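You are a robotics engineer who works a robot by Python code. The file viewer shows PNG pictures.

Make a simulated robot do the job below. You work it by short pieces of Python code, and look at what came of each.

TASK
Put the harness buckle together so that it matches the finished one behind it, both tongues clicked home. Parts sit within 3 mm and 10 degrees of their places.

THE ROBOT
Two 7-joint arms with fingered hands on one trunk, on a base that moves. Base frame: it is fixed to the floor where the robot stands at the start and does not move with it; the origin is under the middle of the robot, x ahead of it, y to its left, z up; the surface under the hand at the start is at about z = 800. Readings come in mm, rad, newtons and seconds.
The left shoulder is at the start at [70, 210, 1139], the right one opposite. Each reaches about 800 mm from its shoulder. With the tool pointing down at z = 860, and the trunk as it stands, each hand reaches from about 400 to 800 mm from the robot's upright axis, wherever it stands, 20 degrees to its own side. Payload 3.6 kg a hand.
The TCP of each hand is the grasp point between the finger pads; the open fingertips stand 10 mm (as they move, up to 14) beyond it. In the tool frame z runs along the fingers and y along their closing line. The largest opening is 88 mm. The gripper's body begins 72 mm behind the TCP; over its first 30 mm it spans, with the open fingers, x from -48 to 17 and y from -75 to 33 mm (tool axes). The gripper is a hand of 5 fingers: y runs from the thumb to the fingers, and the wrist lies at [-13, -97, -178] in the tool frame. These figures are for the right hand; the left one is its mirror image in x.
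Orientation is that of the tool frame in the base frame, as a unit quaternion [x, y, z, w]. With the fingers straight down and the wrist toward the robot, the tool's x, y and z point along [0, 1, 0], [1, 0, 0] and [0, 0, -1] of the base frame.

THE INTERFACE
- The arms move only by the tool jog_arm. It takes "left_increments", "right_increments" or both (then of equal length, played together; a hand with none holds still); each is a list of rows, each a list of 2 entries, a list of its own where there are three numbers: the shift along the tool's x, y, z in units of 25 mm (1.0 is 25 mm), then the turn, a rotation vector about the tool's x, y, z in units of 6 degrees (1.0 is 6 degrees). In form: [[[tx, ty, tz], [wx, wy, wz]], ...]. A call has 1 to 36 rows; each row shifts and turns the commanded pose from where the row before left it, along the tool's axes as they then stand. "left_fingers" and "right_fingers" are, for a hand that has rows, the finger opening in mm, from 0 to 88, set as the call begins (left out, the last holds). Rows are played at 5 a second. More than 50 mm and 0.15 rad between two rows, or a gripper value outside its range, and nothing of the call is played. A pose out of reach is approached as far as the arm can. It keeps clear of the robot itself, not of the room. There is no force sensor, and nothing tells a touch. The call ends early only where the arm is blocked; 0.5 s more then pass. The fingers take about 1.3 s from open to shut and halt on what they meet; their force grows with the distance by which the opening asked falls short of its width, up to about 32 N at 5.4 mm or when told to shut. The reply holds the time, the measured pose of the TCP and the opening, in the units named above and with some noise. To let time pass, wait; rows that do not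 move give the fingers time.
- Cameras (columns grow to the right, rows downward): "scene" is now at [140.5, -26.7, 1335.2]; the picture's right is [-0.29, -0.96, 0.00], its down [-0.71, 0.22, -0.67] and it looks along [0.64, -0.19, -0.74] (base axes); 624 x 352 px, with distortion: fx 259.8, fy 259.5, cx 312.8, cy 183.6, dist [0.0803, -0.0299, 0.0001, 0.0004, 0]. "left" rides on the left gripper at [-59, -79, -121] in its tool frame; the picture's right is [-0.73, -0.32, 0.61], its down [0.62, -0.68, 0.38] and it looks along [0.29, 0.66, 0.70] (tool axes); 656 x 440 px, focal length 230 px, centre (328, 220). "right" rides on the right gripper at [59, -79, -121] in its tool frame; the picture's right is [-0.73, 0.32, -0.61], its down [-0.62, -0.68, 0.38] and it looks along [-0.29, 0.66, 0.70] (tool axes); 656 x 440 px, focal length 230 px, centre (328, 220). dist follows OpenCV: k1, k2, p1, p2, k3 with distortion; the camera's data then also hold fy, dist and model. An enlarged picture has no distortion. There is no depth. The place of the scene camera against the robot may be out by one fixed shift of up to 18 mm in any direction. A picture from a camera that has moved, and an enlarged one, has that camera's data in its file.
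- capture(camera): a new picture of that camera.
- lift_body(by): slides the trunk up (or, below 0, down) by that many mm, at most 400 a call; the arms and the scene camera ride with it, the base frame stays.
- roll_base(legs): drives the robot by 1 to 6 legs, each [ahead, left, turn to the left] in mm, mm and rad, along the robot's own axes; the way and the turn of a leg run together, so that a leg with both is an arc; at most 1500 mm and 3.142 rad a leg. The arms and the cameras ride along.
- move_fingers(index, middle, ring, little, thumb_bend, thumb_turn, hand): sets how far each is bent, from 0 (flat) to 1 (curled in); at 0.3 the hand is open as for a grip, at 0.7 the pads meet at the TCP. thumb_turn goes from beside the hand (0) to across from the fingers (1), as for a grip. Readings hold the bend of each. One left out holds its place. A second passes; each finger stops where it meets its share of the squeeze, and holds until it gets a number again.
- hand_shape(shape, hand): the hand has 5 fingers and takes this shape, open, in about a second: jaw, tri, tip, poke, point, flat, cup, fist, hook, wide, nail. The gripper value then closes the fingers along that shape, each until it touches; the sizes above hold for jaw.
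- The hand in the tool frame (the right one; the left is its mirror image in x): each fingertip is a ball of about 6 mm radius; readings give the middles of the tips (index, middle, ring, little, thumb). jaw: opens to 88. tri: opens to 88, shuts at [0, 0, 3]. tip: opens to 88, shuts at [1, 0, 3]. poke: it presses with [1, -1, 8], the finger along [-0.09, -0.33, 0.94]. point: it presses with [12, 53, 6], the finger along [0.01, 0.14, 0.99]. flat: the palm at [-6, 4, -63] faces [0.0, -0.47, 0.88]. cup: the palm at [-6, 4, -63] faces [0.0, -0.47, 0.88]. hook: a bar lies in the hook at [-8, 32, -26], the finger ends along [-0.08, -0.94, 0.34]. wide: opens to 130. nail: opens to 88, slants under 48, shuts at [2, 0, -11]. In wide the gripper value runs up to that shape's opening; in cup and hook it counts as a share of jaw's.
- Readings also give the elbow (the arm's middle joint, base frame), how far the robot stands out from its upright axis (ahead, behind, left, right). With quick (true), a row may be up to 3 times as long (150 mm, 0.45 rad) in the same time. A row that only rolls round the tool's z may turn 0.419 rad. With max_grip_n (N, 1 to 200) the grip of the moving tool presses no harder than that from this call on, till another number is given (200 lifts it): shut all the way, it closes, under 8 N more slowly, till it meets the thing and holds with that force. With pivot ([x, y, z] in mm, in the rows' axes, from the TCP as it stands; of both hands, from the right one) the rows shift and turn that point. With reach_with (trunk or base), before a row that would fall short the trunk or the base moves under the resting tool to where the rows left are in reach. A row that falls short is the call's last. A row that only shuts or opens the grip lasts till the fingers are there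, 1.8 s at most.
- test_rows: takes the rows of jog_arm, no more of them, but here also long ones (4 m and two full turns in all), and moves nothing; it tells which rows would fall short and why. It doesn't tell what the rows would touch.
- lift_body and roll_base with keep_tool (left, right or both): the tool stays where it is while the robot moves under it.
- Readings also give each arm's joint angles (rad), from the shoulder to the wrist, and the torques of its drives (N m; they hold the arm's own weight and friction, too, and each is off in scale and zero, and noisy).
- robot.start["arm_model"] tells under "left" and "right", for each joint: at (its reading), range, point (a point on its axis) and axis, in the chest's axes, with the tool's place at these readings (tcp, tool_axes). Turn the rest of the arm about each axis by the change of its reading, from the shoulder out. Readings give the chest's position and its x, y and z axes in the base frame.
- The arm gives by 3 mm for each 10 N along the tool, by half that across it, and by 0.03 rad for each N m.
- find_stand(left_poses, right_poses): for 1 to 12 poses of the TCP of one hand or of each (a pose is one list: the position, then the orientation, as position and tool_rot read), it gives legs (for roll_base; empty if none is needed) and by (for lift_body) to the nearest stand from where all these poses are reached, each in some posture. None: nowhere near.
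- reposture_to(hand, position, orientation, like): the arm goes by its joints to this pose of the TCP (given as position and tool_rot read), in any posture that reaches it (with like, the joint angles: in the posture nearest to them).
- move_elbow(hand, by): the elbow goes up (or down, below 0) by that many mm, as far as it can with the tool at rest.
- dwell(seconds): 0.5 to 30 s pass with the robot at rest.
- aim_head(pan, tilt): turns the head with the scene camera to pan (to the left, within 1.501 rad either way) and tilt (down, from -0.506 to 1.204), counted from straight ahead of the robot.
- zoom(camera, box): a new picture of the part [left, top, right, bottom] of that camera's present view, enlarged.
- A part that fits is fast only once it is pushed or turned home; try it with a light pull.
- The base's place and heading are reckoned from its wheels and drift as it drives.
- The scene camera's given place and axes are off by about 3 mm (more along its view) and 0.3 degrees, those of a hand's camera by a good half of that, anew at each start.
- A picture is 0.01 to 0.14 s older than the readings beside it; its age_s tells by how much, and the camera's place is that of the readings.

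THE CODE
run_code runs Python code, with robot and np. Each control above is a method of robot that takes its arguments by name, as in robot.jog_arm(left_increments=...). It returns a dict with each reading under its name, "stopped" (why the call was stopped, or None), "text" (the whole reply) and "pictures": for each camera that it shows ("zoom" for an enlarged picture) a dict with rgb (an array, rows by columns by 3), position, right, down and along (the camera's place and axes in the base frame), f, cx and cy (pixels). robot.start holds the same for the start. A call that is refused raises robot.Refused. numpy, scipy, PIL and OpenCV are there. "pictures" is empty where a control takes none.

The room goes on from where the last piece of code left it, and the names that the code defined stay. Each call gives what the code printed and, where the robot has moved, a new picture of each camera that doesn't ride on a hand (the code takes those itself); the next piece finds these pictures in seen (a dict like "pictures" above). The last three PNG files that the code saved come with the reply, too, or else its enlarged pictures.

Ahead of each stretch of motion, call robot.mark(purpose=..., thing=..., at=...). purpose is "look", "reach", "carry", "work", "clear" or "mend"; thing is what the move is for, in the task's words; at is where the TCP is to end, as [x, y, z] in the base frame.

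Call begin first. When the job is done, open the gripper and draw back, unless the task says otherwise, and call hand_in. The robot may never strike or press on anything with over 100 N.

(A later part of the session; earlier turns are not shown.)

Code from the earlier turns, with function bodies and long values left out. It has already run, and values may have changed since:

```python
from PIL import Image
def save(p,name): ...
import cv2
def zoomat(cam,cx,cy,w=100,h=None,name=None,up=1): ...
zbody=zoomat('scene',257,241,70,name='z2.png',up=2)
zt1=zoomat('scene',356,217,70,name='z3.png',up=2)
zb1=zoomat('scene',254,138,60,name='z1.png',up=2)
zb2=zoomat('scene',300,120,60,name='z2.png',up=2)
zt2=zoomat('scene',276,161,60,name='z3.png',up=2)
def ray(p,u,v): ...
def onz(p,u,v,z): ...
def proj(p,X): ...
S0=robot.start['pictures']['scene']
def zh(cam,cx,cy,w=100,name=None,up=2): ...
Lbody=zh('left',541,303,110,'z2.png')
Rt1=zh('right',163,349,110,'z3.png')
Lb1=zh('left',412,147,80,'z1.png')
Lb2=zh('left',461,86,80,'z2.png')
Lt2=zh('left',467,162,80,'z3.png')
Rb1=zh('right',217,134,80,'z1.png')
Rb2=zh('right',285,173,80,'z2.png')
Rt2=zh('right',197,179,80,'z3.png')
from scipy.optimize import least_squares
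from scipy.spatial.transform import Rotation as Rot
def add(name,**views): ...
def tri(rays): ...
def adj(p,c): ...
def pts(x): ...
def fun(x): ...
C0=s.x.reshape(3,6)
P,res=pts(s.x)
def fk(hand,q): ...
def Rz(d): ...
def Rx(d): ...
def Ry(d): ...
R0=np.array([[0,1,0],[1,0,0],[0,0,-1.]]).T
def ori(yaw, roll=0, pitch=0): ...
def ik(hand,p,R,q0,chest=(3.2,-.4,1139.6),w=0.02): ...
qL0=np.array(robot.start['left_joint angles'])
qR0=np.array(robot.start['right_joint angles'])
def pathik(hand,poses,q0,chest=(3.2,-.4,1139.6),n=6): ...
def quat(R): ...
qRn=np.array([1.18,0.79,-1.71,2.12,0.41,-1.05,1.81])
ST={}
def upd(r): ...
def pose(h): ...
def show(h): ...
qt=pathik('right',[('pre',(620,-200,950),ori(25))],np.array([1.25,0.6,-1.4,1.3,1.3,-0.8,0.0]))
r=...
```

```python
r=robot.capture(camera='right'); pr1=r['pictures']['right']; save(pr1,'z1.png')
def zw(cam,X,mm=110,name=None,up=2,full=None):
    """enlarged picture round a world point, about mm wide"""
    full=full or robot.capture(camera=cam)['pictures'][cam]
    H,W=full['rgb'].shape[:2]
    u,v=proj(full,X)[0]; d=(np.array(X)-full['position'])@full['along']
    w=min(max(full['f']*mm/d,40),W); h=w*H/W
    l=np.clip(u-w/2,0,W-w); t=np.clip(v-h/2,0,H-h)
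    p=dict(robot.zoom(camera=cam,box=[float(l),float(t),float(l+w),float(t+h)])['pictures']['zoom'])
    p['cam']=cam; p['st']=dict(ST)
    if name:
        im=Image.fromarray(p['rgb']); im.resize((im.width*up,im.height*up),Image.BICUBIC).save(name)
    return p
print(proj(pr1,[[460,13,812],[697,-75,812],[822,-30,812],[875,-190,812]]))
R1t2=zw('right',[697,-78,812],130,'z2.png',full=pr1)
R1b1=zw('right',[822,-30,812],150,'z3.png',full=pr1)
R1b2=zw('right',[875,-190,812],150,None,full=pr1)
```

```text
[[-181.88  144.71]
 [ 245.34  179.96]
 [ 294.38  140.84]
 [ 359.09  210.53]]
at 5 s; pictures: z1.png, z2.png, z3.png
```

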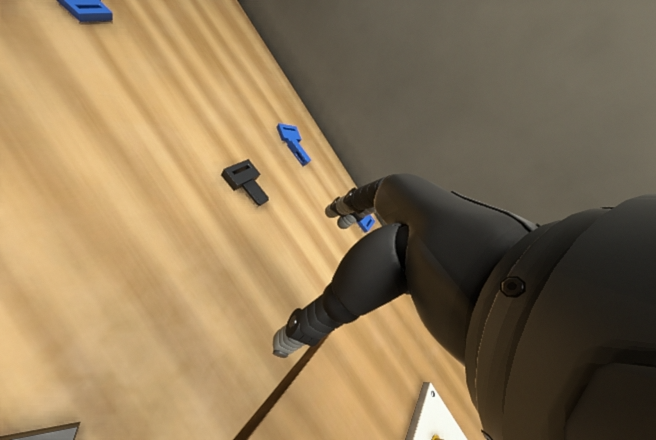

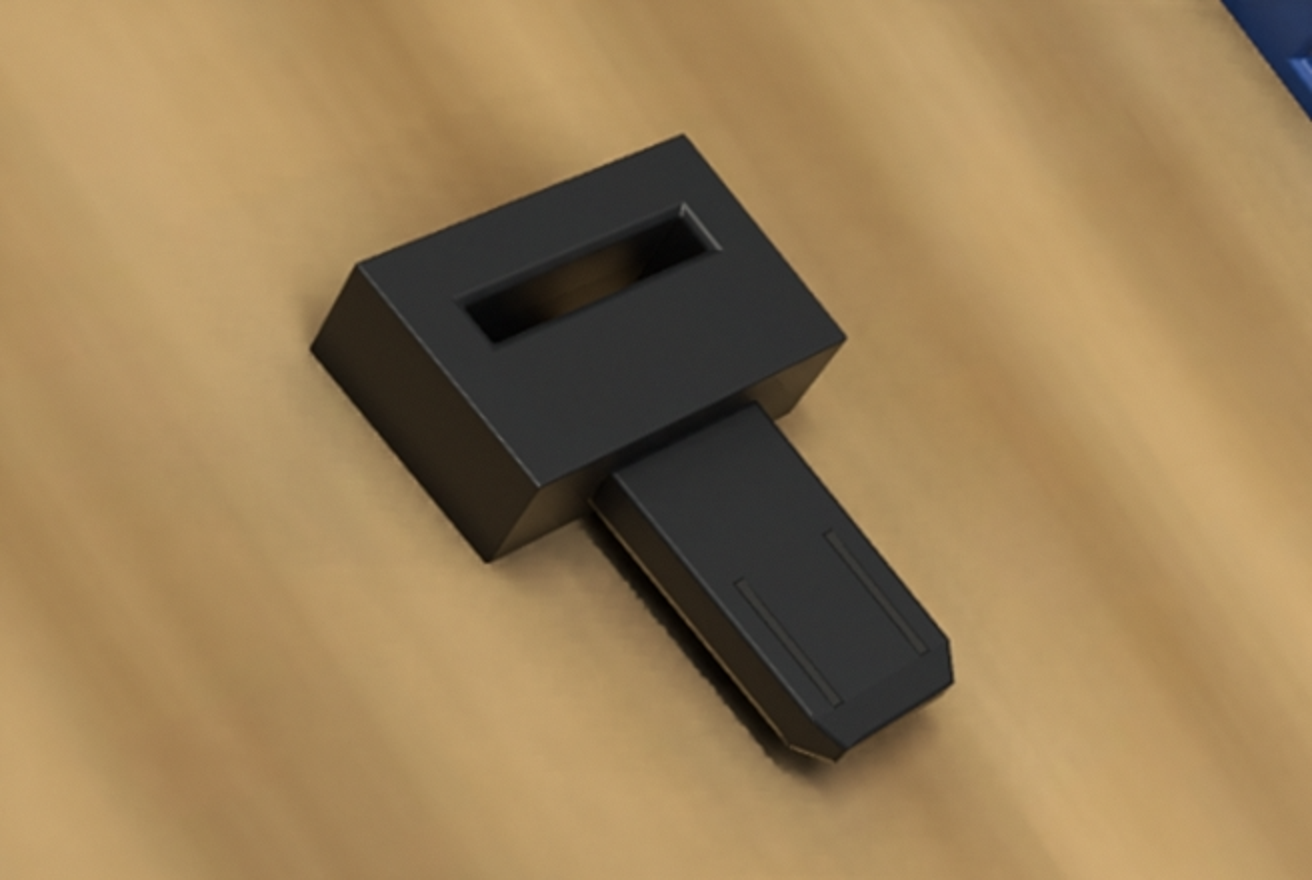

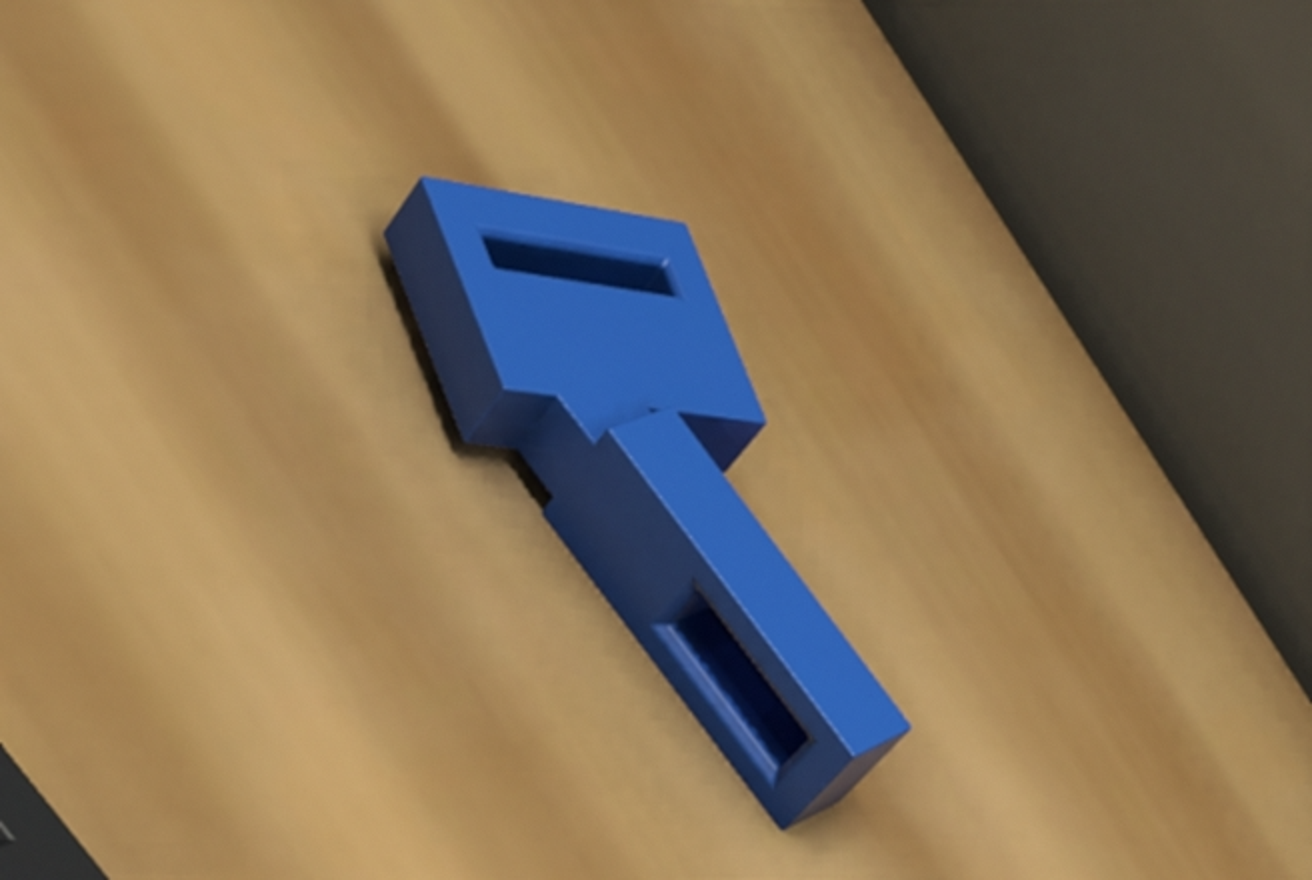

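```python
from scipy.spatial import ConvexHull
from scipy.ndimage import map_coordinates, gaussian_filter
SH=dict(H=7.85,t_hw=20.5,t_hl=26.,t_bw=9.6,t_bt=3.05,t_bl=31.3,t_tl=35.2,t_tw=7.8,t_tt=1.5,
        l_x0=-15.3,l_x1=29.7,l_w=5.85,l_wl=11.,l_wh=4.5,l_hx=32.8,l_hy=-4.8,l_a=-23.,l_hw=18.5,l_hl=28.,l_ht=4.65,
        b_L=27.25,b_w=15.6,b_x1=22.5,b_y1=22.3,b_x2=9.7,b_y2=26.3)
def prism(poly,z0,z1):
    n=len(poly); V=np.array([[x,y,z0] for x,y in poly]+[[x,y,z1] for x,y in poly],float)
    E=[(i,(i+1)%n) for i in range(n)]+[(n+i,n+(i+1)%n) for i in range(n)]+[(i,n+i) for i in range(n)]
    return V,E
def rect(x0,x1,w): return [(x0,-w),(x1,-w),(x1,w),(x0,w)]
def model(kind,S):
    """returns solids (vertex arrays) and edges (n,2,3)"""
    sol=[];ed=[]
    def addp(V,E,skip=()):
        sol.append(V)
        for i,e in enumerate(E):
            if i not in skip: ed.append([V[e[0]],V[e[1]]])
    H=S['H']
    if kind=='tongue':
        addp(*prism(rect(-S['t_hl'],0,S['t_hw']),-H,H))
        addp(*prism(rect(0,S['t_bl'],S['t_bw']),-S['t_bt'],S['t_bt']),skip=(3,7,8,11))
        A=np.array([[S['t_bl'],a*S['t_bw'],b*S['t_bt']] for a,b in((-1,-1),(1,-1),(1,1),(-1,1))])
        B=np.array([[S['t_tl'],a*S['t_tw'],b*S['t_tt']] for a,b in((-1,-1),(1,-1),(1,1),(-1,1))])
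        addp(np.r_[A,B],[(4,5),(5,6),(6,7),(7,4),(0,4),(1,5),(2,6),(3,7)])
    elif kind=='link':
        addp(*prism(rect(S['l_x0'],S['l_x1'],S['l_w']),-H,H))
        c,s=np.cos(np.radians(S['l_a'])),np.sin(np.radians(S['l_a']))
        poly=[(S['l_hx']+c*x-s*y,S['l_hy']+s*x+c*y) for x,y in rect(0,S['l_hl'],S['l_hw'])]
        V,E=prism(poly,-S['l_ht'],S['l_ht']); addp(V,E,skip=(3,7))
        for a,b in((V[3],V[0]),(V[7],V[4])):
            ed.append([a,a+(b-a)*.2]); ed.append([a+(b-a)*.7,b])
        sol.append(prism(rect(S['l_x1']-1,S['l_x1']+9,S['l_w']),-S['l_ht'],S['l_ht'])[0])
    elif kind=='body':
        addp(*prism(rect(-S['b_L'],S['b_L'],S['b_w']),-H,H),skip=(0,2,4,6))
        for sg in(1,-1):
            poly=[(S['b_L'],S['b_w']),(S['b_x1'],S['b_y1']),(S['b_x2'],S['b_y2']),(-S['b_x2'],S['b_y2']),(-S['b_x1'],S['b_y1']),(-S['b_L'],S['b_w'])]
            addp(*prism([(x,sg*y) for x,y in poly],-H,H),skip=(5,11,12,13,14,15,16,17))
    return sol,np.array(ed)
def hidden(sol,Xl,cl):
    hid=np.zeros(len(Xl),bool)
    for V in sol:
        eq=ConvexHull(V).equations; n=eq[:,:3]; d=eq[:,3]+0.05
        a=Xl@n.T+d; b=(cl-Xl)@n.T
        with np.errstate(divide='ignore',invalid='ignore'): t=-a/b
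        t0=np.where(b<0,t,-np.inf).max(1); t1=np.where(b>0,t,np.inf).min(1)
        hid|=(np.maximum(t0,0)<np.minimum(t1,1))
    return hid
def campose(p,mount=None,noise=None):
    Rc=np.array([p['right'],p['down'],p['along']],float).T
    U,_,Vt=np.linalg.svd(Rc); Rc=U@Vt; o=np.array(p['position'],float)
    if mount is not None: o=o+Rc@mount[:3]; Rc=Rc@Rot.from_rotvec(mount[3:]).as_matrix()
    if noise is not None: o=o+noise[:3]; Rc=Rot.from_rotvec(noise[3:]).as_matrix()@Rc
    return o,Rc
def pj(p,cp,X):
    c=(X-cp[0])@cp[1]; return np.stack([p['cx']+p['f']*c[:,0]/c[:,2],p['cy']+p['f']*c[:,1]/c[:,2]],1)
def find_edges(p,cp,kind,T,S,rng,others=(),thr=3.,step=1.5,mask=None):
    sol,ed=model(kind,S); t,R=T; idx=[];fr=[]
    for i,(a,b) in enumerate(ed):
        L=np.linalg.norm(b-a); n=int((L-1.6)/step)
        if n<1: continue
        for s in np.linspace(.8/L,1-.8/L,n+1): idx.append(i); fr.append(s)
    idx=np.array(idx);fr=np.array(fr); Xl=ed[idx,0]+(ed[idx,1]-ed[idx,0])*fr[:,None]
    ok=~hidden(sol,Xl,R.T@(cp[0]-t)); X=Xl@R.T+t
    for k2,(t2,R2) in others: ok&=~hidden(model(k2,S)[0],(X-t2)@R2,R2.T@(cp[0]-t2))
    uv=pj(p,cp,X); tg=pj(p,cp,X+0.01*(ed[idx,1]-ed[idx,0])@R.T)-uv; tg/=np.linalg.norm(tg,axis=1)[:,None]; nr=np.stack([-tg[:,1],tg[:,0]],1)
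    Hh,W=p['rgb'].shape[:2]; ok&=(uv[:,0]>rng+3)&(uv[:,0]<W-rng-3)&(uv[:,1]>rng+3)&(uv[:,1]<Hh-rng-3)
    if mask is not None: ok&=mask(uv,X)
    if '_g' not in p: p['_g']=[gaussian_filter(np.sqrt(p['rgb'][...,c].astype(float))*16,0.7) for c in range(3)]
    idx,fr,uv,tg,nr=idx[ok],fr[ok],uv[ok],tg[ok],nr[ok]
    if len(idx)==0: return dict(idx=idx,fr=fr,uv=uv,nr=nr)
    ss=np.arange(-rng-.5,rng+.51,.25); prof=0
    for o in(-1.5,0,1.5):
        Q=uv[:,None]+nr[:,None]*ss[None,:,None]+tg[:,None]*o
        prof=prof+np.stack([map_coordinates(g,[Q[...,1]-.5,Q[...,0]-.5],order=1,mode='nearest') for g in p['_g']],-1)/3
    g=np.linalg.norm(prof[:,4:]-prof[:,:-4],axis=-1); sm=ss[2:-2]
    loc=np.zeros_like(g,bool); loc[:,1:-1]=(g[:,1:-1]>=g[:,:-2])&(g[:,1:-1]>=g[:,2:])
    sc=np.where(loc,np.minimum(g,25)*np.exp(-.5*(sm/(rng*.8))**2),0); j=sc.argmax(1); gm=g[np.arange(len(j)),j]
    good=(gm>thr)&(sc.max(1)>0)
    return dict(idx=idx[good],fr=fr[good],uv=(uv+nr*sm[j][:,None])[good],nr=nr[good])
def edge_res(p,cp,ed,T,m):
    Xl=ed[m['idx'],0]+(ed[m['idx'],1]-ed[m['idx'],0])*m['fr'][:,None]
    return ((pj(p,cp,Xl@T[1].T+T[0])-m['uv'])*m['nr']).sum(1)
def overlay(p,cp,objs,S=None,up=2,ms=()):
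    S=S or SH; im=cv2.resize(p['rgb'],None,fx=up,fy=up,interpolation=cv2.INTER_CUBIC).copy()
    for kind,(t,R) in objs:
        sol,ed=model(kind,S); s=np.linspace(0,1,25)
        Xl=(ed[:,None,0]+(ed[:,None,1]-ed[:,None,0])*s[None,:,None]).reshape(-1,3)
        Xl=Xl[~hidden(sol,Xl,R.T@(cp[0]-t))]
        for u,v in pj(p,cp,Xl@R.T+t)*up:
            if abs(u)<5000 and abs(v)<5000: cv2.circle(im,(int(u),int(v)),1,(0,255,0),-1)
    for m in ms:
        for u,v in m['uv']*up: cv2.circle(im,(int(u),int(v)),1,(255,0,0),-1)
    return im
def montage(ims,name,cols=3,w=520):
    ims=[cv2.resize(i,(w,int(w*0.671)),interpolation=cv2.INTER_AREA) for i in ims]
    while len(ims)%cols: ims.append(np.zeros_like(ims[0]))
    Image.fromarray(np.vstack([np.hstack(ims[i:i+cols]) for i in range(0,len(ims),cols)])).save(name)
KIND=dict(b1='link',b2='link',t1='tongue',t2='tongue',B='body')
def ang(v): return np.degrees(np.arctan2(v[1],v[0]))
OB={}
def linkinit(tip,end):
    u=(end-tip)/np.linalg.norm(end-tip); c=tip+u*15.3; return np.array([c[0],c[1],811.5,ang(u),0,0])
OB['b1']=linkinit((P['b1F']+P['b1G'])/2,(P['b1E']+P['b1H'])/2)
OB['b2']=linkinit((P['b2E']+P['b2F'])/2,(P['b2I']+P['b2J'])/2)
for t in('t1','t2'):
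    c=(P[t+'ff']+P[t+'fn'])/2; OB[t]=np.array([c[0],c[1],c[2]-7.85,ang(P[t+'ff']-P[t+'fn'])-90,0,0])
c=(P['Bfl']+P['Bfr']+P['Bnl']+P['Bnr'])/4; OB['B']=np.array([c[0],c[1],813,ang(P['Bfl']-P['Bfr']),0,0])
def T6(v): return np.array(v[:3]),Rot.from_euler('ZYX',v[3:6],degrees=True).as_matrix()
MO={}
for k,p,c in(('scene',zb1,C0[0]),('left',Lb1,C0[1]),('right',Rb1,C0[2])):
    Rc=campose(p)[1]; MO[k]=np.r_[Rc.T@c[:3],Rc.T@c[3:]]
VIEWS=[]  # (picture, camera, station, [objects])
for p,o in((zb1,'b1'),(zb2,'b2'),(zt1,'t1'),(zt2,'t2'),(zbody,'B')): VIEWS.append((p,'scene','s0',[o]))
for p,o in((Lb1,'b1'),(Lb2,'b2'),(Lt2,'t2'),(Lbody,'B')): VIEWS.append((p,'left','l0',[o]))
for p,o in((Rb1,'b1'),(Rb2,'b2'),(Rt2,'t2'),(Rt1,'t1')): VIEWS.append((p,'right','r0',[o]))
VIEWS+=[(R1t2,'right','r1',['t2']),(R1b1,'right','r1',['b1'])]
NO={}
montage([overlay(p,campose(p,MO[c]),[(KIND[o],T6(OB[o])) for o in os]) for p,c,s,os in VIEWS],'z1.png',4,400)
print(OB)
```

```text
{'b1': array([821.78, -56.5 , 811.5 ,  98.2 ,   0.  ,   0.  ]), 'b2': array([ 865.69, -169.3 ,  811.5 ,  -57.45,    0.  ,    0.  ]), 't1': array([ 454.57, -214.39,  813.45, -127.51,    0.  ,    0.  ]), 't2': array([699.47, -75.63, 812.41, -80.92,   0.  ,   0.  ]), 'B': array([460.28,  13.06, 813.  ,  91.45,   0.  ,   0.  ])}
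at 5 s; pictures: z1.png
```

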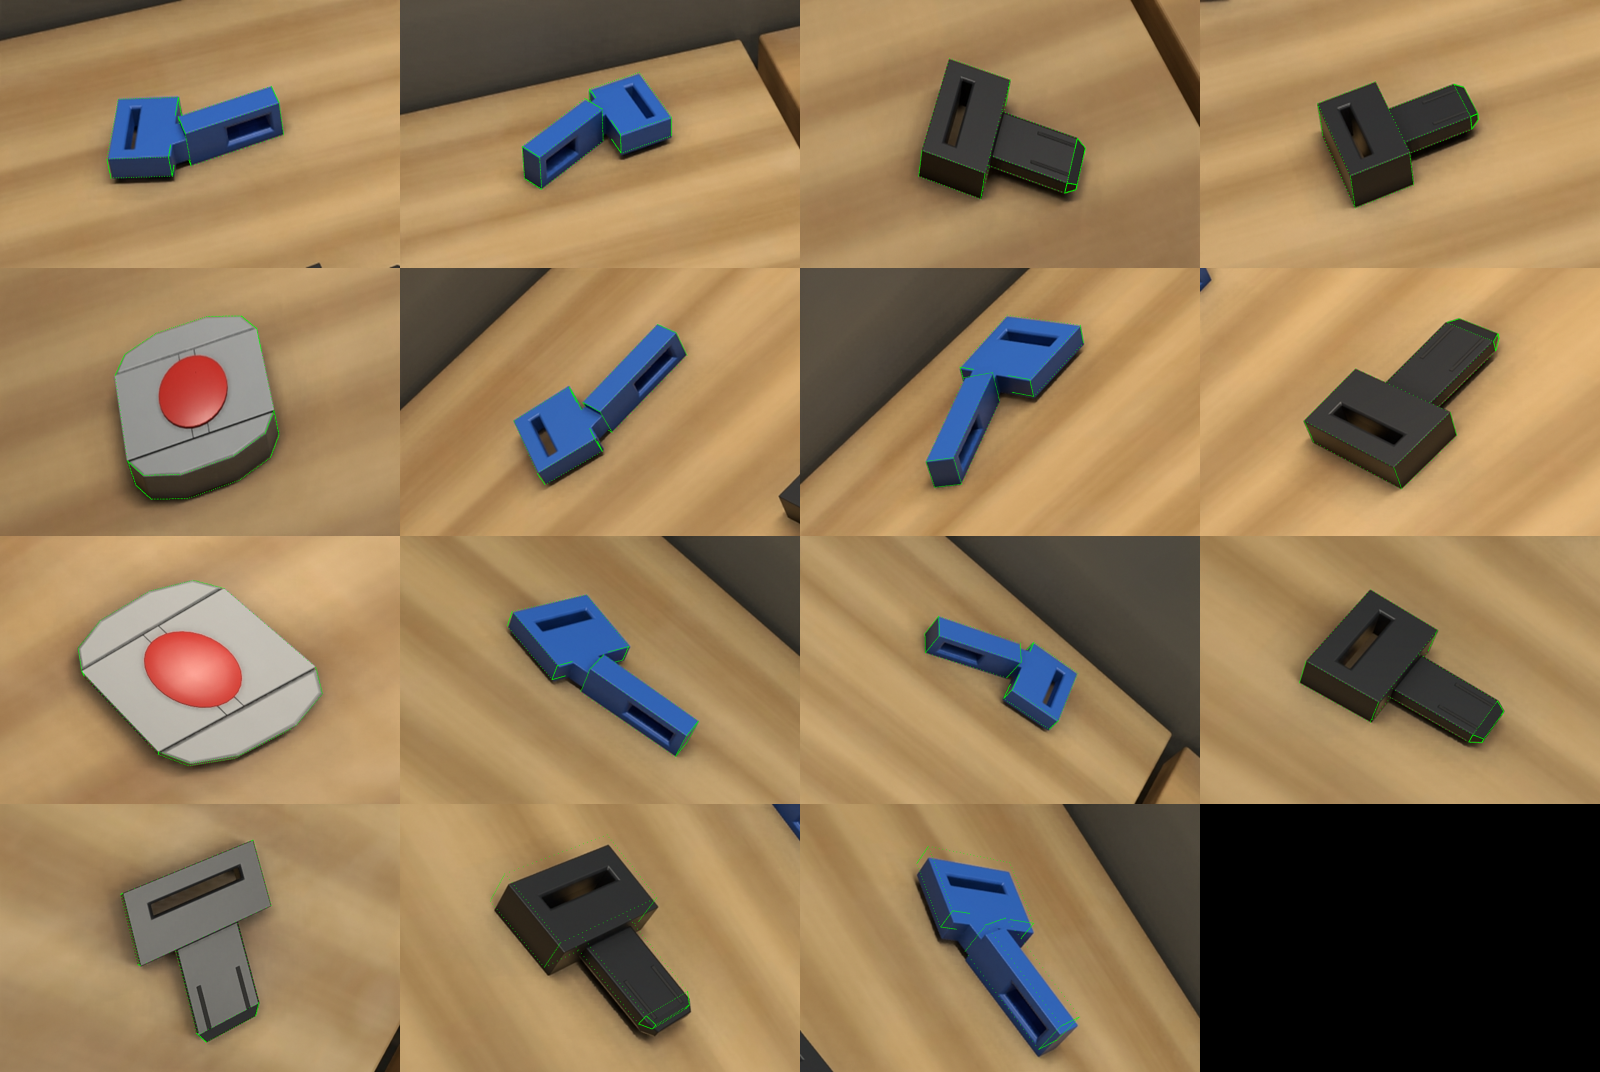

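```python
import time
def shift_search(p,cp,kind,T,S,rng=40,others=()):
    sol,ed=model(kind,S); t,R=T; s=np.linspace(.1,.9,9); L=np.linalg.norm(ed[:,1]-ed[:,0],axis=1)
    Xl=[];D=[]
    for (a,b),l in zip(ed,L):
        for s in np.linspace(.1,.9,max(2,int(l/3))): Xl.append(a+(b-a)*s); D.append(b-a)
    Xl=np.array(Xl);D=np.array(D); ok=~hidden(sol,Xl,R.T@(cp[0]-t)); X=Xl[ok]@R.T+t
    uv=pj(p,cp,X); tg=pj(p,cp,X+.01*D[ok]@R.T)-uv; tg/=np.linalg.norm(tg,axis=1)[:,None]; nr=np.stack([-tg[:,1],tg[:,0]],1)
    im=np.sqrt(p['rgb'].astype(np.float32))*16; im=cv2.GaussianBlur(im,(0,0),2.)
    gx=cv2.Sobel(im,cv2.CV_32F,1,0)/8; gy=cv2.Sobel(im,cv2.CV_32F,0,1)/8
    sh=np.arange(-rng,rng+1,2); sc=np.zeros((len(sh),len(sh))); Hh,W=im.shape[:2]
    for (u,v),n in zip(uv,nr):
        U=np.clip(int(u)+sh,0,W-1);V=np.clip(int(v)+sh,0,Hh-1); ix=np.ix_(V,U)
        sc+=np.minimum(np.linalg.norm(gx[ix]*n[0]+gy[ix]*n[1],axis=-1),8)
    j,i=np.unravel_index(sc.argmax(),sc.shape); d=(t-cp[0])@cp[1][:,2]
    return t+cp[1]@np.array([sh[i],sh[j],0])*d/p['f'],R
def fit_views(pcs,kind,T,S=None,sig=(3,3,3,.05,.05,.05),rngs=(10,6,4,3),search=0,others=(),prior=None,mask=None):
    S=S or SH; ed=model(kind,S)[1]; T0=prior or T
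    if search: T=shift_search(*pcs[0],kind,T,S,search)
    x=np.r_[T[0]-T0[0],Rot.from_matrix(T[1]@T0[1].T).as_rotvec()]; sig=np.array(sig,float)
    Tx=lambda x:(T0[0]+x[:3],Rot.from_rotvec(x[3:]).as_matrix()@T0[1])
    for rg in rngs:
        ms=[find_edges(p,cp,kind,Tx(x),S,rg,others,mask=mask) for p,cp in pcs]
        def f(x):
            r=np.concatenate([edge_res(p,cp,ed,Tx(x),m) for (p,cp),m in zip(pcs,ms) if len(m['idx'])]); c=rg/4
            return np.r_[np.sign(r)*c*np.sqrt(np.log1p((r/c)**2))/2,x/sig]
        x=least_squares(f,x,x_scale=[1,1,1,.02,.02,.02]).x
    r=np.concatenate([edge_res(p,cp,ed,Tx(x),m) for (p,cp),m in zip(pcs,ms) if len(m['idx'])])
    return Tx(x),ms,(len(r),np.median(np.abs(r)))
MEAS={}
def measure_views(which=None,search=30):
    for i,(p,c,s,os) in enumerate(VIEWS):
        if which is not None and i not in which: continue
        cp=campose(p,MO[c],NO.get(s))
        for o in os:
            T,ms,q=fit_views([(p,cp)],KIND[o],T6(OB[o]),search=search,sig=(5,5,5,.02,.02,.03),mask=p.get('mask'))
            MEAS[(i,o)]=ms[0]; p['T_'+o]=T
            print(i,c,s,o,'n %d med %.2f'%q,T[0]-OB[o][:3],end=' | ')
    print()
BASEOF={}   # station -> base stand id (0 = start)
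BO={}
ZT=[804.5]
def baseadj(cp,b):
    if b is None: return cp
    Rb=Rz(b[2]); c=np.array([600,0,0.]); return Rb@(cp[0]-c)+c+np.array([b[0],b[1],0]),Rb@cp[1]
def bundle(shape=True,free=None):
    sk=[k for k in SH if k not in('l_x0','l_wl','l_wh')] if shape else []
    st=sorted({v[2] for v in VIEWS}); obs_=sorted({o for v in VIEWS for o in v[3]}); cams=['scene','left','right']; bs=sorted({b for b in BASEOF.values() if b})
    x0=np.r_[[SH[k] for k in sk],np.concatenate([MO[c] for c in cams]),np.concatenate([NO.get(s,np.zeros(6)) for s in st]),np.concatenate([OB[o][[0,1,3]] for o in obs_]),np.concatenate([BO.get(b,np.zeros(3)) for b in bs]+[[]]),ZT[0]]
    def un(x):
        S=dict(SH); S.update(zip(sk,x)); i=len(sk); mo={c:x[i+6*j:i+6*j+6] for j,c in enumerate(cams)}; i+=18
        no={s:x[i+6*j:i+6*j+6] for j,s in enumerate(st)}; i+=6*len(st)
        ob={o:np.array([x[i+3*j],x[i+3*j+1],x[-1]+S['H'],x[i+3*j+2],0,0]) for j,o in enumerate(obs_)}; i+=3*len(obs_)
        bo={b:x[i+3*j:i+3*j+3] for j,b in enumerate(bs)}
        return S,mo,no,ob,bo
    def f(x):
        S,mo,no,ob,bo=un(x); eds={k:model(k,S)[1] for k in('link','tongue','body')}; Ts={o:T6(ob[o]) for o in ob}; r=[]
        for (i,o),m in MEAS.items():
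            p,c,s,_=VIEWS[i]; e=edge_res(p,baseadj(campose(p,mo[c],no[s]),bo.get(BASEOF.get(s))),eds[KIND[o]],Ts[o],m)
            r.append(np.sign(e)*np.sqrt(np.log1p(e**2))/2.5)
        r.append(mo['scene']/[11,11,11,.005,.005,.005])
        for c in('left','right'): r.append(mo[c]/[1.3,1.3,2,.003,.003,.003])
        for s in st: r.append(no[s]/[.5,.5,.5,.0015,.0015,.0015])
        for b in bs: r.append(bo[b]/[5,5,.5])
        r.append(np.array([S[k]-SH[k] for k in sk])/2)
        return np.concatenate(r)
    s=least_squares(f,x0,x_scale='jac',max_nfev=8); S,mo,no,ob,bo=un(s.x)
    cov=np.linalg.inv(s.jac.T@s.jac)
    SH.update(S);MO.update(mo);NO.update(no);OB.update(ob);BO.update(bo);ZT[0]=s.x[-1]
    print('cost',s.cost,'table z %.2f +- %.2f'%(ZT[0],cov[-1,-1]**.5))
    if shape: print({k:round(float(v),2) for k,v in SH.items()})
    for c in cams: print(c,MO[c][:3],np.degrees(MO[c][3:]))
    for s_ in st: print(s_,NO[s_][:3],np.degrees(NO[s_][3:]))
    for o in obs_: print(o,OB[o][:4])
    print(BO)
t0=time.time(); measure_views(); print(time.time()-t0); bundle(); print(time.time()-t0)
```

```text
0 scene s0 b1 n 230 med 0.26 [ 3.39 -0.28 -2.49] | 1 scene s0 b2 n 245 med 0.47 [ 1.31 -0.14 -1.35] | 2 scene s0 t1 n 262 med 0.47 [-0.36  0.15  0.35] | 3 scene s0 t2 n 249 med 0.27 [-1.94  0.29  1.64] | 4 scene s0 B n 203 med 0.23 [-2.21 -0.15  2.71] | 5 left l0 b1 n 234 med 0.35 [ 1.78 -0.53 -1.64] | 6 left l0 b2 n 247 med 0.46 [-0.47  0.49  0.09] | 7 left l0 t2 n 249 med 0.26 [-0.36  0.34  0.71] | 8 left l0 B n 182 med 0.57 [-0.04 -0.4  -2.16] | 9 right r0 b1 n 243 med 0.29 [ 0.8  -0.08 -0.68] | 10 right r0 b2 n 249 med 0.39 [ 0.6   0.05 -1.06] | 11 right r0 t2 n 244 med 0.54 [-0.68 -0.47  1.25] | 12 right r0 t1 n 218 med 0.19 [ 0.23 -0.57 -1.87] | 13 right r1 t2 n 239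 med 0.46 [ 1.32 -1.81 -3.49] | 14 right r1 b1 n 241 med 0.39 [ 2.35 -1.21 -4.71] | 
2.407813310623169
cost 116.86480517968644 table z 804.36 +- 2.38
{'H': 7.64, 't_hw': 20.5, 't_hl': 26.29, 't_bw': 9.74, 't_bt': 3.12, 't_bl': 31.22, 't_tl': 35.11, 't_tw': 7.7, 't_tt': 1.53, 'l_x0': -15.3, 'l_x1': 29.68, 'l_w': 5.82, 'l_wl': 11.0, 'l_wh': 4.5, 'l_hx': 32.13, 'l_hy': -4.82, 'l_a': -22.24, 'l_hw': 18.65, 'l_hl': 28.28, 'l_ht': 4.67, 'b_L': 27.45, 'b_w': 15.39, 'b_x1': 22.28, 'b_y1': 22.37, 'b_x2': 9.75, 'b_y2': 26.25}
scene [-9.8   5.25 20.18] [-0.07  0.02  0.13]
left [ 0.62 -0.15 -0.38] [-0.09 -0.04 -0.  ]
right [-0.19 -1.39 -0.53] [ 0.01  0.1  -0.01]
l0 [ 0.03  0.12 -0.06] [-0.02  0.01 -0.03]
r0 [-0.05 -0.35 -0.67] [-0.04  0.05  0.  ]
r1 [-0.55  0.72  0.21] [ 0.17 -0.09  0.02]
s0 [-0.13  0.01 -0.18] [-0.01 -0.01 -0.01]
B [460.19  13.1  812.    91.78]
b1 [821.17 -56.67 812.    98.32]
b2 [ 864.54 -169.09  812.    -58.11]
t1 [ 454.91 -215.19  812.   -127.43]
t2 [699.66 -75.88 812.   -80.81]
{}
3.9647045135498047
at 5 s; pictures: none, as the robot has not moved
```

```python
Sx=adj(S0,C0[0])
for uv in((353,330),(366,325),(506,270)): print(onz(Sx,*uv,0))
for uv in((414,252),(200,326),(322,108),(91,148)): print(onz(Sx,*uv,804))
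zoomat('scene',400,280,240,135,name='z1.png',up=2)
```

```text
[ 392.6  -279.02    0.  ]
[ 394.18 -342.86    0.  ]
[  430.09 -1131.03     0.  ]
[ 344.2  -301.92  804.  ]
[331.58 131.27 804.  ]
[ 929.6  -291.09  804.  ]
[913.75 419.3  804.  ]
at 5 s; pictures: z1.png
```

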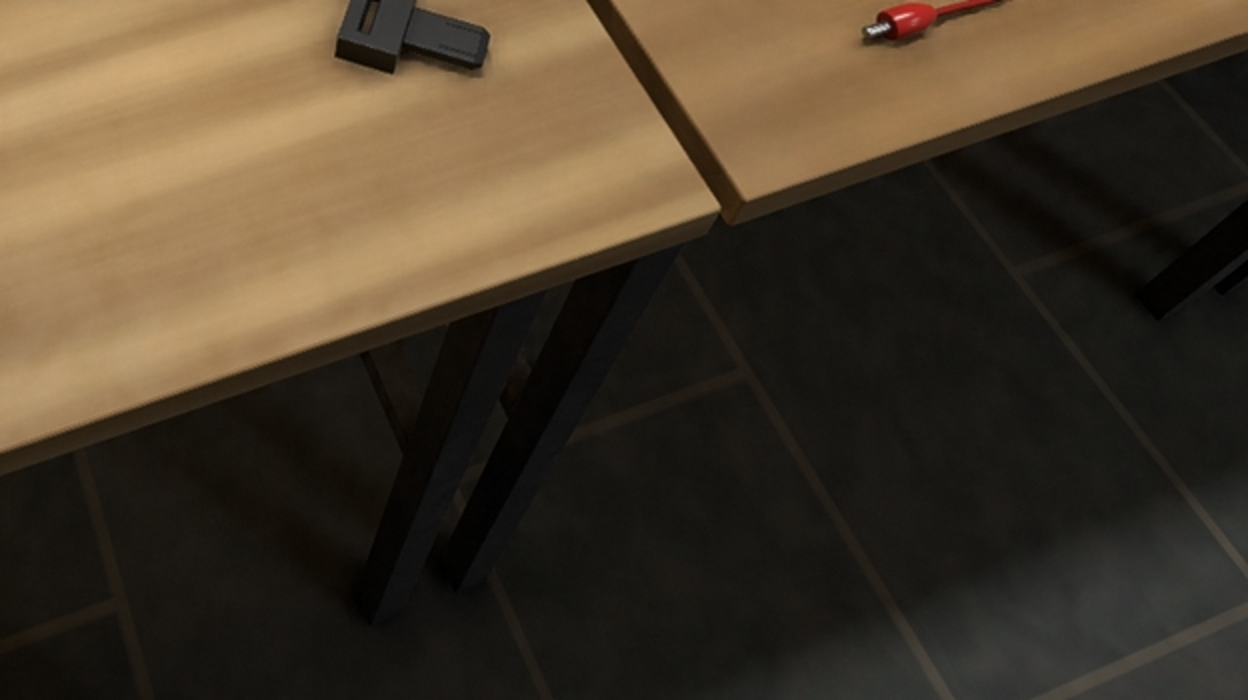

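```python
ch=(173,25,1139.6)
pathik('right',[('b2 bar',(866,-171,816),ori(32))],np.array(ST['right_joint angles']),ch)
pathik('left',[('b1 head',(826,-10,818),ori(-14))],qL0,ch)
robot.mark(purpose='reach',thing='blue links',at=[791,-176,948])
r=upd(robot.roll_base(legs=[[170,25,0]])); print(r['stopped'],r['time_s'],r['robot x, y, heading'],r['chest position']); show('left'); show('right')
```

```text
right b2 bar [ 1.21  0.47 -1.32  0.82  1.47 -0.79 -0.32] err 0.0 0.0 worst 0.0 [ 511. -300. 1047.]
left b1 head [ 1.3   0.08 -1.61  0.97  0.89 -0.9   0.88] err 0.0 0.0 worst 0.0 [ 537.  232. 1058.]
None 7.7 [172.3, 29.3, 0.004] [173.7, 26.8, 1134.8]
left [ 676.   145.9 1112.7] yaw/roll/pitch [-0.16 -0.    0.16] w 86.7 q [ 2.12  0.74 -1.7   1.98  1.42 -1.42  1.25] elbow [451.6, 421.2, 1256.1]
   tips [[-6.4, 49.5, 2.4], [6.8, 50.3, 2.9], [21.4, -5.8, -46.2], [30.1, -7.0, -50.9], [0.3, -49.6, 0.8]] bend [0.31, 0.3, 0.95, 0.96, 0.3, 0.97]
right [ 791.6 -173.6  949.2] yaw/roll/pitch [25.01 -0.32  0.07] w 86.3 q [ 1.54  0.84 -1.54  1.56  1.34 -0.96  0.34] elbow [468.7, -392.6, 1131.3]
   tips [[6.6, 48.8, 1.9], [-7.0, 50.1, 3.8], [-21.5, -6.0, -46.0], [-30.3, -7.0, -50.8], [-0.2, -48.9, 0.3]] bend [0.31, 0.3, 0.95, 0.96, 0.3, 0.97]
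at 8 s; pictures: scene
```

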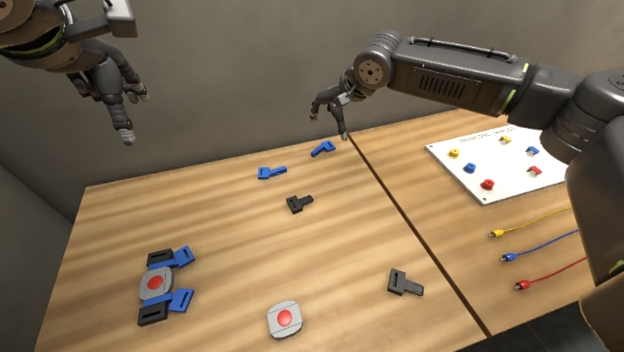

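```python
CEN=dict(link=np.array([22,-6,0.]),tongue=np.array([4,0,0.]),body=np.zeros(3))
def ocen(o): t,R=T6(OB[o]); return t+R@CEN[KIND[o]]
def station(cam,sname,objs,base,mm=135):
    full=robot.capture(camera=cam)['pictures'][cam]; H,W=full['rgb'].shape[:2]; ids=[]
    for o in objs:
        X=ocen(o)
        if cam=='scene': X=X-campose(full)[1]@MO['scene'][:3]
        u,v=proj(full,X)[0]
        if not(15<u<W-15 and 15<v<H-15): print('out',cam,o); continue
        p=zw(cam,X,mm,full=full); VIEWS.append((p,cam,sname,[o])); ids.append(len(VIEWS)-1)
    BASEOF[sname]=base
    return ids,full
def ov(ids,name='z1.png',cols=4,w=400):
    ims=[]
    for i in ids:
        p,c,s,os=VIEWS[i]; cp=baseadj(campose(p,MO[c],NO.get(s)),BO.get(BASEOF.get(s)))
        ims.append(overlay(p,cp,[(KIND[o],T6(OB[o])) for o in os],ms=[MEAS[(i,o)] for o in os if (i,o) in MEAS]))
    montage(ims,name,cols,w)
i1,_=station('scene','s2',['b1','b2','t1','t2','B'],1)
i2,fl=station('left','l2',['b1','b2','t2'],1)
i3,fr=station('right','r2',['b1','b2','t2'],1)
measure_views(i1+i2+i3,search=44); ov(i1+i2+i3)
```

```text
15 scene s2 b1 n 234 med 0.24 [2.81 0.88 0.76] | 16 scene s2 b2 n 246 med 0.22 [2.41 1.04 0.7 ] | 17 scene s2 t1 n 254 med 0.27 [2.53 2.   2.11] | 18 scene s2 t2 n 253 med 0.25 [2.83 1.17 1.04] | 19 scene s2 B n 176 med 0.26 [3.54 1.38 0.08] | 20 left l2 b1 n 250 med 0.22 [ 3.47  2.22 -0.74] | 21 left l2 b2 n 248 med 0.23 [ 2.68  2.47 -0.21] | 22 left l2 t2 n 249 med 0.25 [2.86 3.07 0.67] | 23 right r2 b1 n 249 med 0.22 [ 6.11  1.5  -3.28] | 24 right r2 b2 n 252 med 0.23 [ 5.43  1.41 -2.65] | 25 right r2 t2 n 255 med 0.23 [ 5.88  1.29 -1.98] |
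at 8 s; pictures: z1.png
```

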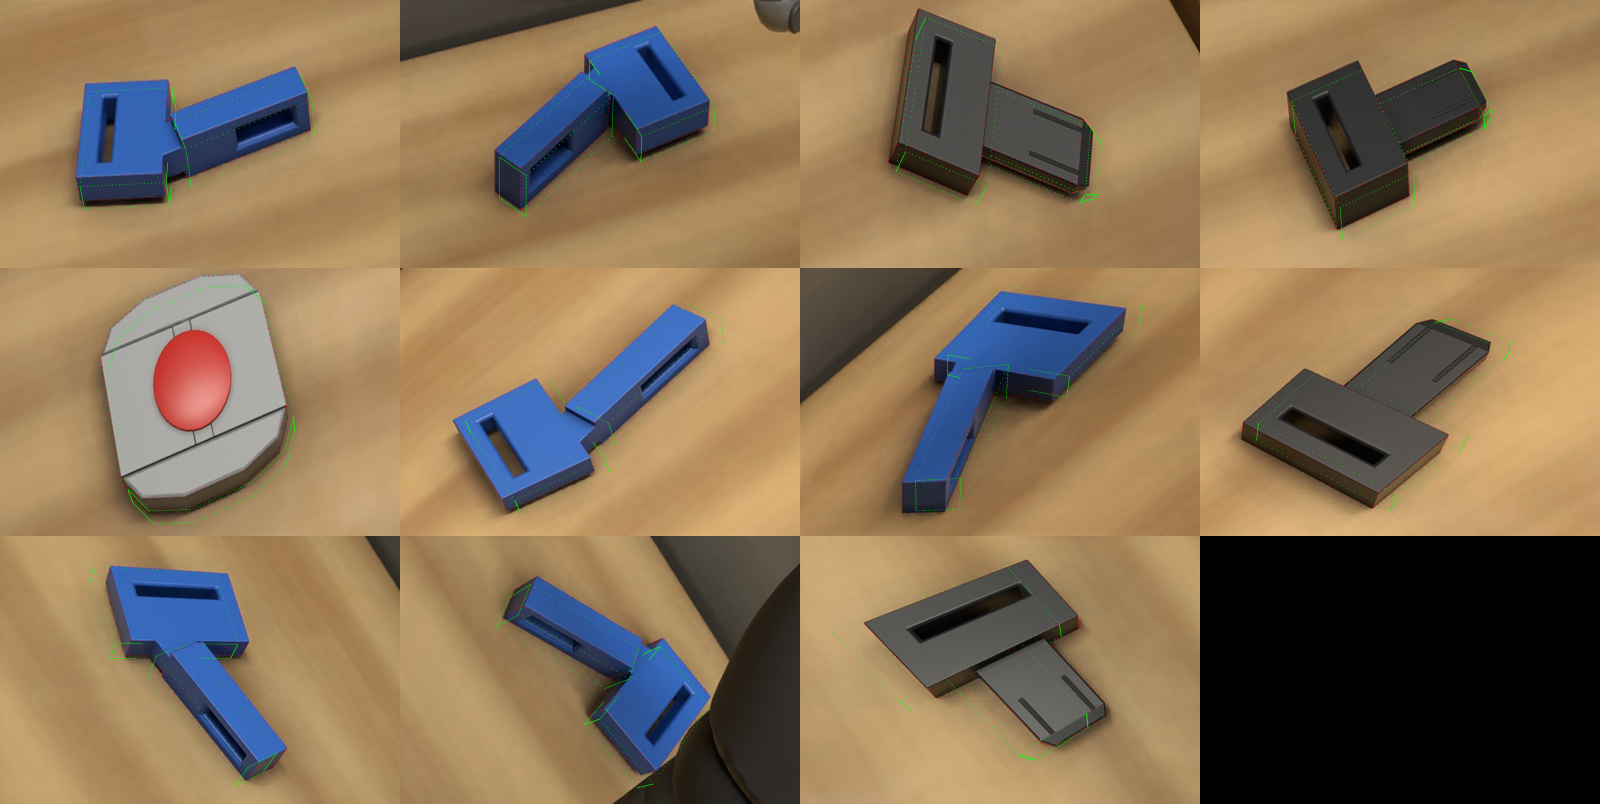

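```python
bundle()
from scipy.spatial.transform import Slerp
from scipy.interpolate import CubicSpline
CMD={}
def sync(h): CMD[h]=pose(h)
def dense(start,wps,blend=25):
    """polyline in pose space with rounded corners; returns dense poses and their cost-length"""
    Ps=[np.array(start[0],float)]+[np.array(w[0],float) for w in wps]; Rs=Rot.from_matrix(np.array([start[1]]+[w[1] for w in wps]))
    seg=[max(np.linalg.norm(Ps[i+1]-Ps[i]),(Rs[i+1]*Rs[i].inv()).magnitude()*300,1e-3) for i in range(len(wps))]
    s=np.r_[0,np.cumsum(seg)]; u=np.linspace(0,s[-1],400)
    X=np.stack([np.interp(u,s,np.array(Ps)[:,k]) for k in range(3)],1); Q=Slerp(s,Rs)(u).as_quat()
    for i in range(1,len(Q)):
        if Q[i]@Q[i-1]<0: Q[i]*=-1
    if len(wps)>1 and blend:
        k=int(min(blend/(u[1]-u[0]),0.9*min(seg)/(u[1]-u[0])))
        if k>0:
            Y=np.c_[X,Q]; Yp=np.r_[2*Y[0]-Y[k:0:-1],Y,2*Y[-1]-Y[-2:-k-2:-1]]
            Y=np.stack([np.convolve(Yp[:,j],np.ones(2*k+1)/(2*k+1),'valid') for j in range(7)],1); X,Q=Y[:,:3],Y[:,3:]
    return X,Rot.from_quat(Q),s[-1]
def rows_for(h,wps,n,blend=25,start=None,prof=None):
    start=start or CMD[h]; X,Q,L=dense(start,wps,blend)
    t=np.arange(1,n+1)/n; s=prof(t) if prof else (0.25*t+0.75*(3*t**2-2*t**3))
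    sl=Slerp(np.linspace(0,1,400),Q); s=np.clip(s,0,1)
    Xs=np.stack([np.interp(s,np.linspace(0,1,400),X[:,k]) for k in range(3)],1); Rs=sl(s).as_matrix()
    rows=[]; p,R=start
    for x,Rn in zip(Xs,Rs):
        rows.append([(R.T@(x-p)/25).tolist(),(np.degrees(Rot.from_matrix(R.T@Rn).as_rotvec())/6).tolist()]); p,R=x,Rn
    return rows
def nrows(h,wps,v): return max(2,int(np.ceil(dense(CMD[h],wps,0)[2]*1.375/v)))
def move(left=None,right=None,v=40,n=None,lf=None,rf=None,test=False,blend=25,pad=0,**kw):
    W={h:w for h,w in(('left',left),('right',right)) if w is not None}
    n=n or min(36,max(nrows(h,w,v) for h,w in W.items()))
    a={h+'_increments':rows_for(h,w,n,blend)+[[[0,0,0],[0,0,0]]]*pad for h,w in W.items()}
    if test:
        r=robot.test_rows(**a); print(n,'rows:',r['text']); return r
    if lf is not None: a['left_fingers']=lf
    if rf is not None: a['right_fingers']=rf
    r=upd(robot.jog_arm(**a,**kw)); print(n,'rows; stopped:',r['stopped'],'t',r['time_s'])
    for h,w in W.items():
        CMD[h]=(np.array(w[-1][0],float),w[-1][1]); show(h)
        p,R=pose(h); print('   off',p-CMD[h][0],np.degrees(Rot.from_matrix(R@CMD[h][1].T).as_rotvec()))
    return r
def cur(o,base):
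    """pose of a part in the frame in which the robot reports now"""
    t,R=T6(OB[o]); b=BO.get(base)
    if b is None: return t,R
    Rb=Rz(b[2]); c=np.array([600,0,0.]); return Rb.T@(t-c-np.array([b[0],b[1],0]))+c,Rb.T@R
def headc():
    a=np.radians(SH['l_a']); return np.array([SH['l_hx']+np.cos(a)*SH['l_hl']/2,SH['l_hy']+np.sin(a)*SH['l_hl']/2,0])
for o in('b1','b2'):
    t,R=cur(o,1); print(o,t,ang(R[:,0]),t+R@headc())
```

```text
cost 515.5319202150264 table z 804.27 +- 1.87
{'H': 7.63, 't_hw': 20.5, 't_hl': 26.3, 't_bw': 9.74, 't_bt': 3.15, 't_bl': 31.21, 't_tl': 35.1, 't_tw': 7.82, 't_tt': 1.57, 'l_x0': -15.3, 'l_x1': 29.68, 'l_w': 5.81, 'l_wl': 11.0, 'l_wh': 4.5, 'l_hx': 32.09, 'l_hy': -4.87, 'l_a': -22.15, 'l_hw': 18.66, 'l_hl': 28.31, 'l_ht': 4.69, 'b_L': 27.46, 'b_w': 15.38, 'b_x1': 22.36, 'b_y1': 22.35, 'b_x2': 9.75, 'b_y2': 26.23}
scene [-9.77  5.29 20.02] [-0.07  0.02  0.1 ]
left [ 0.63 -0.17 -0.39] [-0.09 -0.03  0.  ]
right [-0.12 -1.35 -1.11] [ 0.01  0.1  -0.01]
l0 [ 0.12  0.2  -0.05] [-0.01  0.01 -0.03]
l2 [-0.99 -1.36  0.1 ] [-0.23  0.19 -0.19]
r0 [ 0.26 -0.4  -0.92] [-0.04  0.05 -0.  ]
r1 [-0.88  0.52  0.74] [ 0.18 -0.12 -0.01]
r2 [-1.48 -0.35  1.41] [-0.07  0.1   0.11]
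s0 [-0.1   0.07 -0.18] [ 0.01 -0.01 -0.02]
s2 [-0.3  -0.33 -0.11] [-0.04  0.02  0.02]
B [460.23  13.23 811.9   91.75]
b1 [821.29 -56.62 811.9   98.34]
b2 [ 864.56 -169.02  811.9   -58.15]
t1 [ 454.88 -215.2   811.9  -127.47]
t2 [699.8  -75.8  811.9  -80.82]
{1: array([-2.94, -0.43,  0.02])}
b1 [824.21 -56.29 811.9 ] 98.31367581753368 [827.78 -10.09 811.9 ]
b2 [ 867.43 -168.7   811.9 ] -58.17820063919508 [ 882.59 -212.49  811.9 ]
at 8 s; pictures: none, as the robot has not moved
```

```python
sync('left');sync('right')
t,R=cur('b1',1); gL=t+R@headc(); yL=ang(R[:,0])+SH['l_a']-90
t,R=cur('b2',1); gR=t.copy(); yR=ang(R[:,0])+90
print(gL,yL,gR,yR)
wl=[([gL[0]-10,gL[1]+8,915],ori(yL)),([gL[0],gL[1],862],ori(yL))]; wr=[([gR[0]-4,gR[1],895],ori(yR)),([gR[0],gR[1],862],ori(yR))]
r=move(wl,wr,test=True)
```

```text
[827.78 -10.09 811.9 ] -13.840745803883365 [ 867.43 -168.7   811.9 ] 31.821799360804917
12 rows: every row is in reach
left fingertips at the last pose, as now bent (base frame): [[874.0, -28.0, 861.0], [878.0, -14.0, 860.0], [827.0, 12.0, 909.0], [828.0, 21.0, 914.0], [779.0, 2.0, 862.0]]
right fingertips at the last pose, as now bent (base frame): [[905.0, -137.0, 861.0], [913.0, -148.0, 860.0], [873.0, -190.0, 909.0], [877.0, -198.0, 914.0], [824.0, -195.0, 862.0]]
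at 8 s; pictures: scene
```

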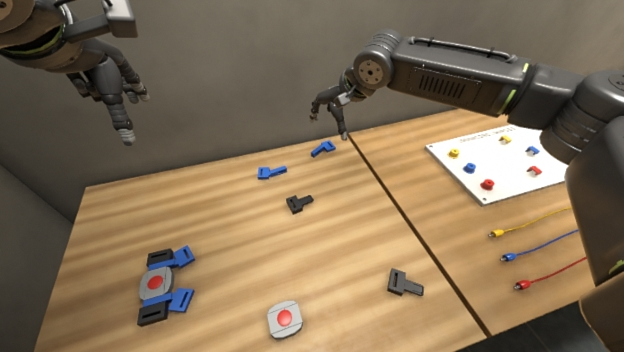

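```python
robot.mark(purpose='reach',thing='blue links',at=[float(gR[0]),float(gR[1]),862.])
r=move(wl,wr,n=15,lf=52,rf=28)
i2,fl=station('left','l3',['b1'],1,150)
i3,fr=station('right','r3',['b2','b1'],1,150)
montage([fl['rgb'],fr['rgb']],'z2.png',2,656)
for i in i2+i3:
    p=VIEWS[i][0]
ov(i2+i3,cols=3,w=520)
```

```text
15 rows; stopped: None t 12.0
left [828.8  -8.2 863.6] yaw/roll/pitch [-13.49   0.23   0.11] w 50.8 q [ 1.58  0.09 -1.93  1.08  1.17 -0.83  1.03] elbow [549.3, 238.0, 1127.8]
   tips [[-7.4, 31.2, 3.9], [7.1, 32.0, 3.3], [21.4, -5.8, -46.2], [31.6, -7.5, -51.8], [0.6, -32.1, 2.1]] bend [0.47, 0.46, 0.95, 0.96, 0.48, 1.0]
   off [1.02 1.89 1.6 ] [0.25 0.05 0.35]
right [ 865.6 -168.5  861.6] yaw/roll/pitch [31.33  0.16 -0.04] w 28.2 q [ 1.35  0.55 -1.47  0.97  1.54 -0.81 -0.18] elbow [513.6, -317.9, 1079.7]
   tips [[7.0, 19.9, 3.0], [-7.6, 19.6, 3.4], [-22.0, -6.0, -47.2], [-31.6, -5.3, -51.4], [0.4, -21.3, 2.3]] bend [0.57, 0.57, 0.95, 0.96, 0.57, 1.0]
   off [-1.83  0.2  -0.4 ] [ 0.16  0.04 -0.49]
at 12 s; pictures: scene, z2.png, z1.png
```

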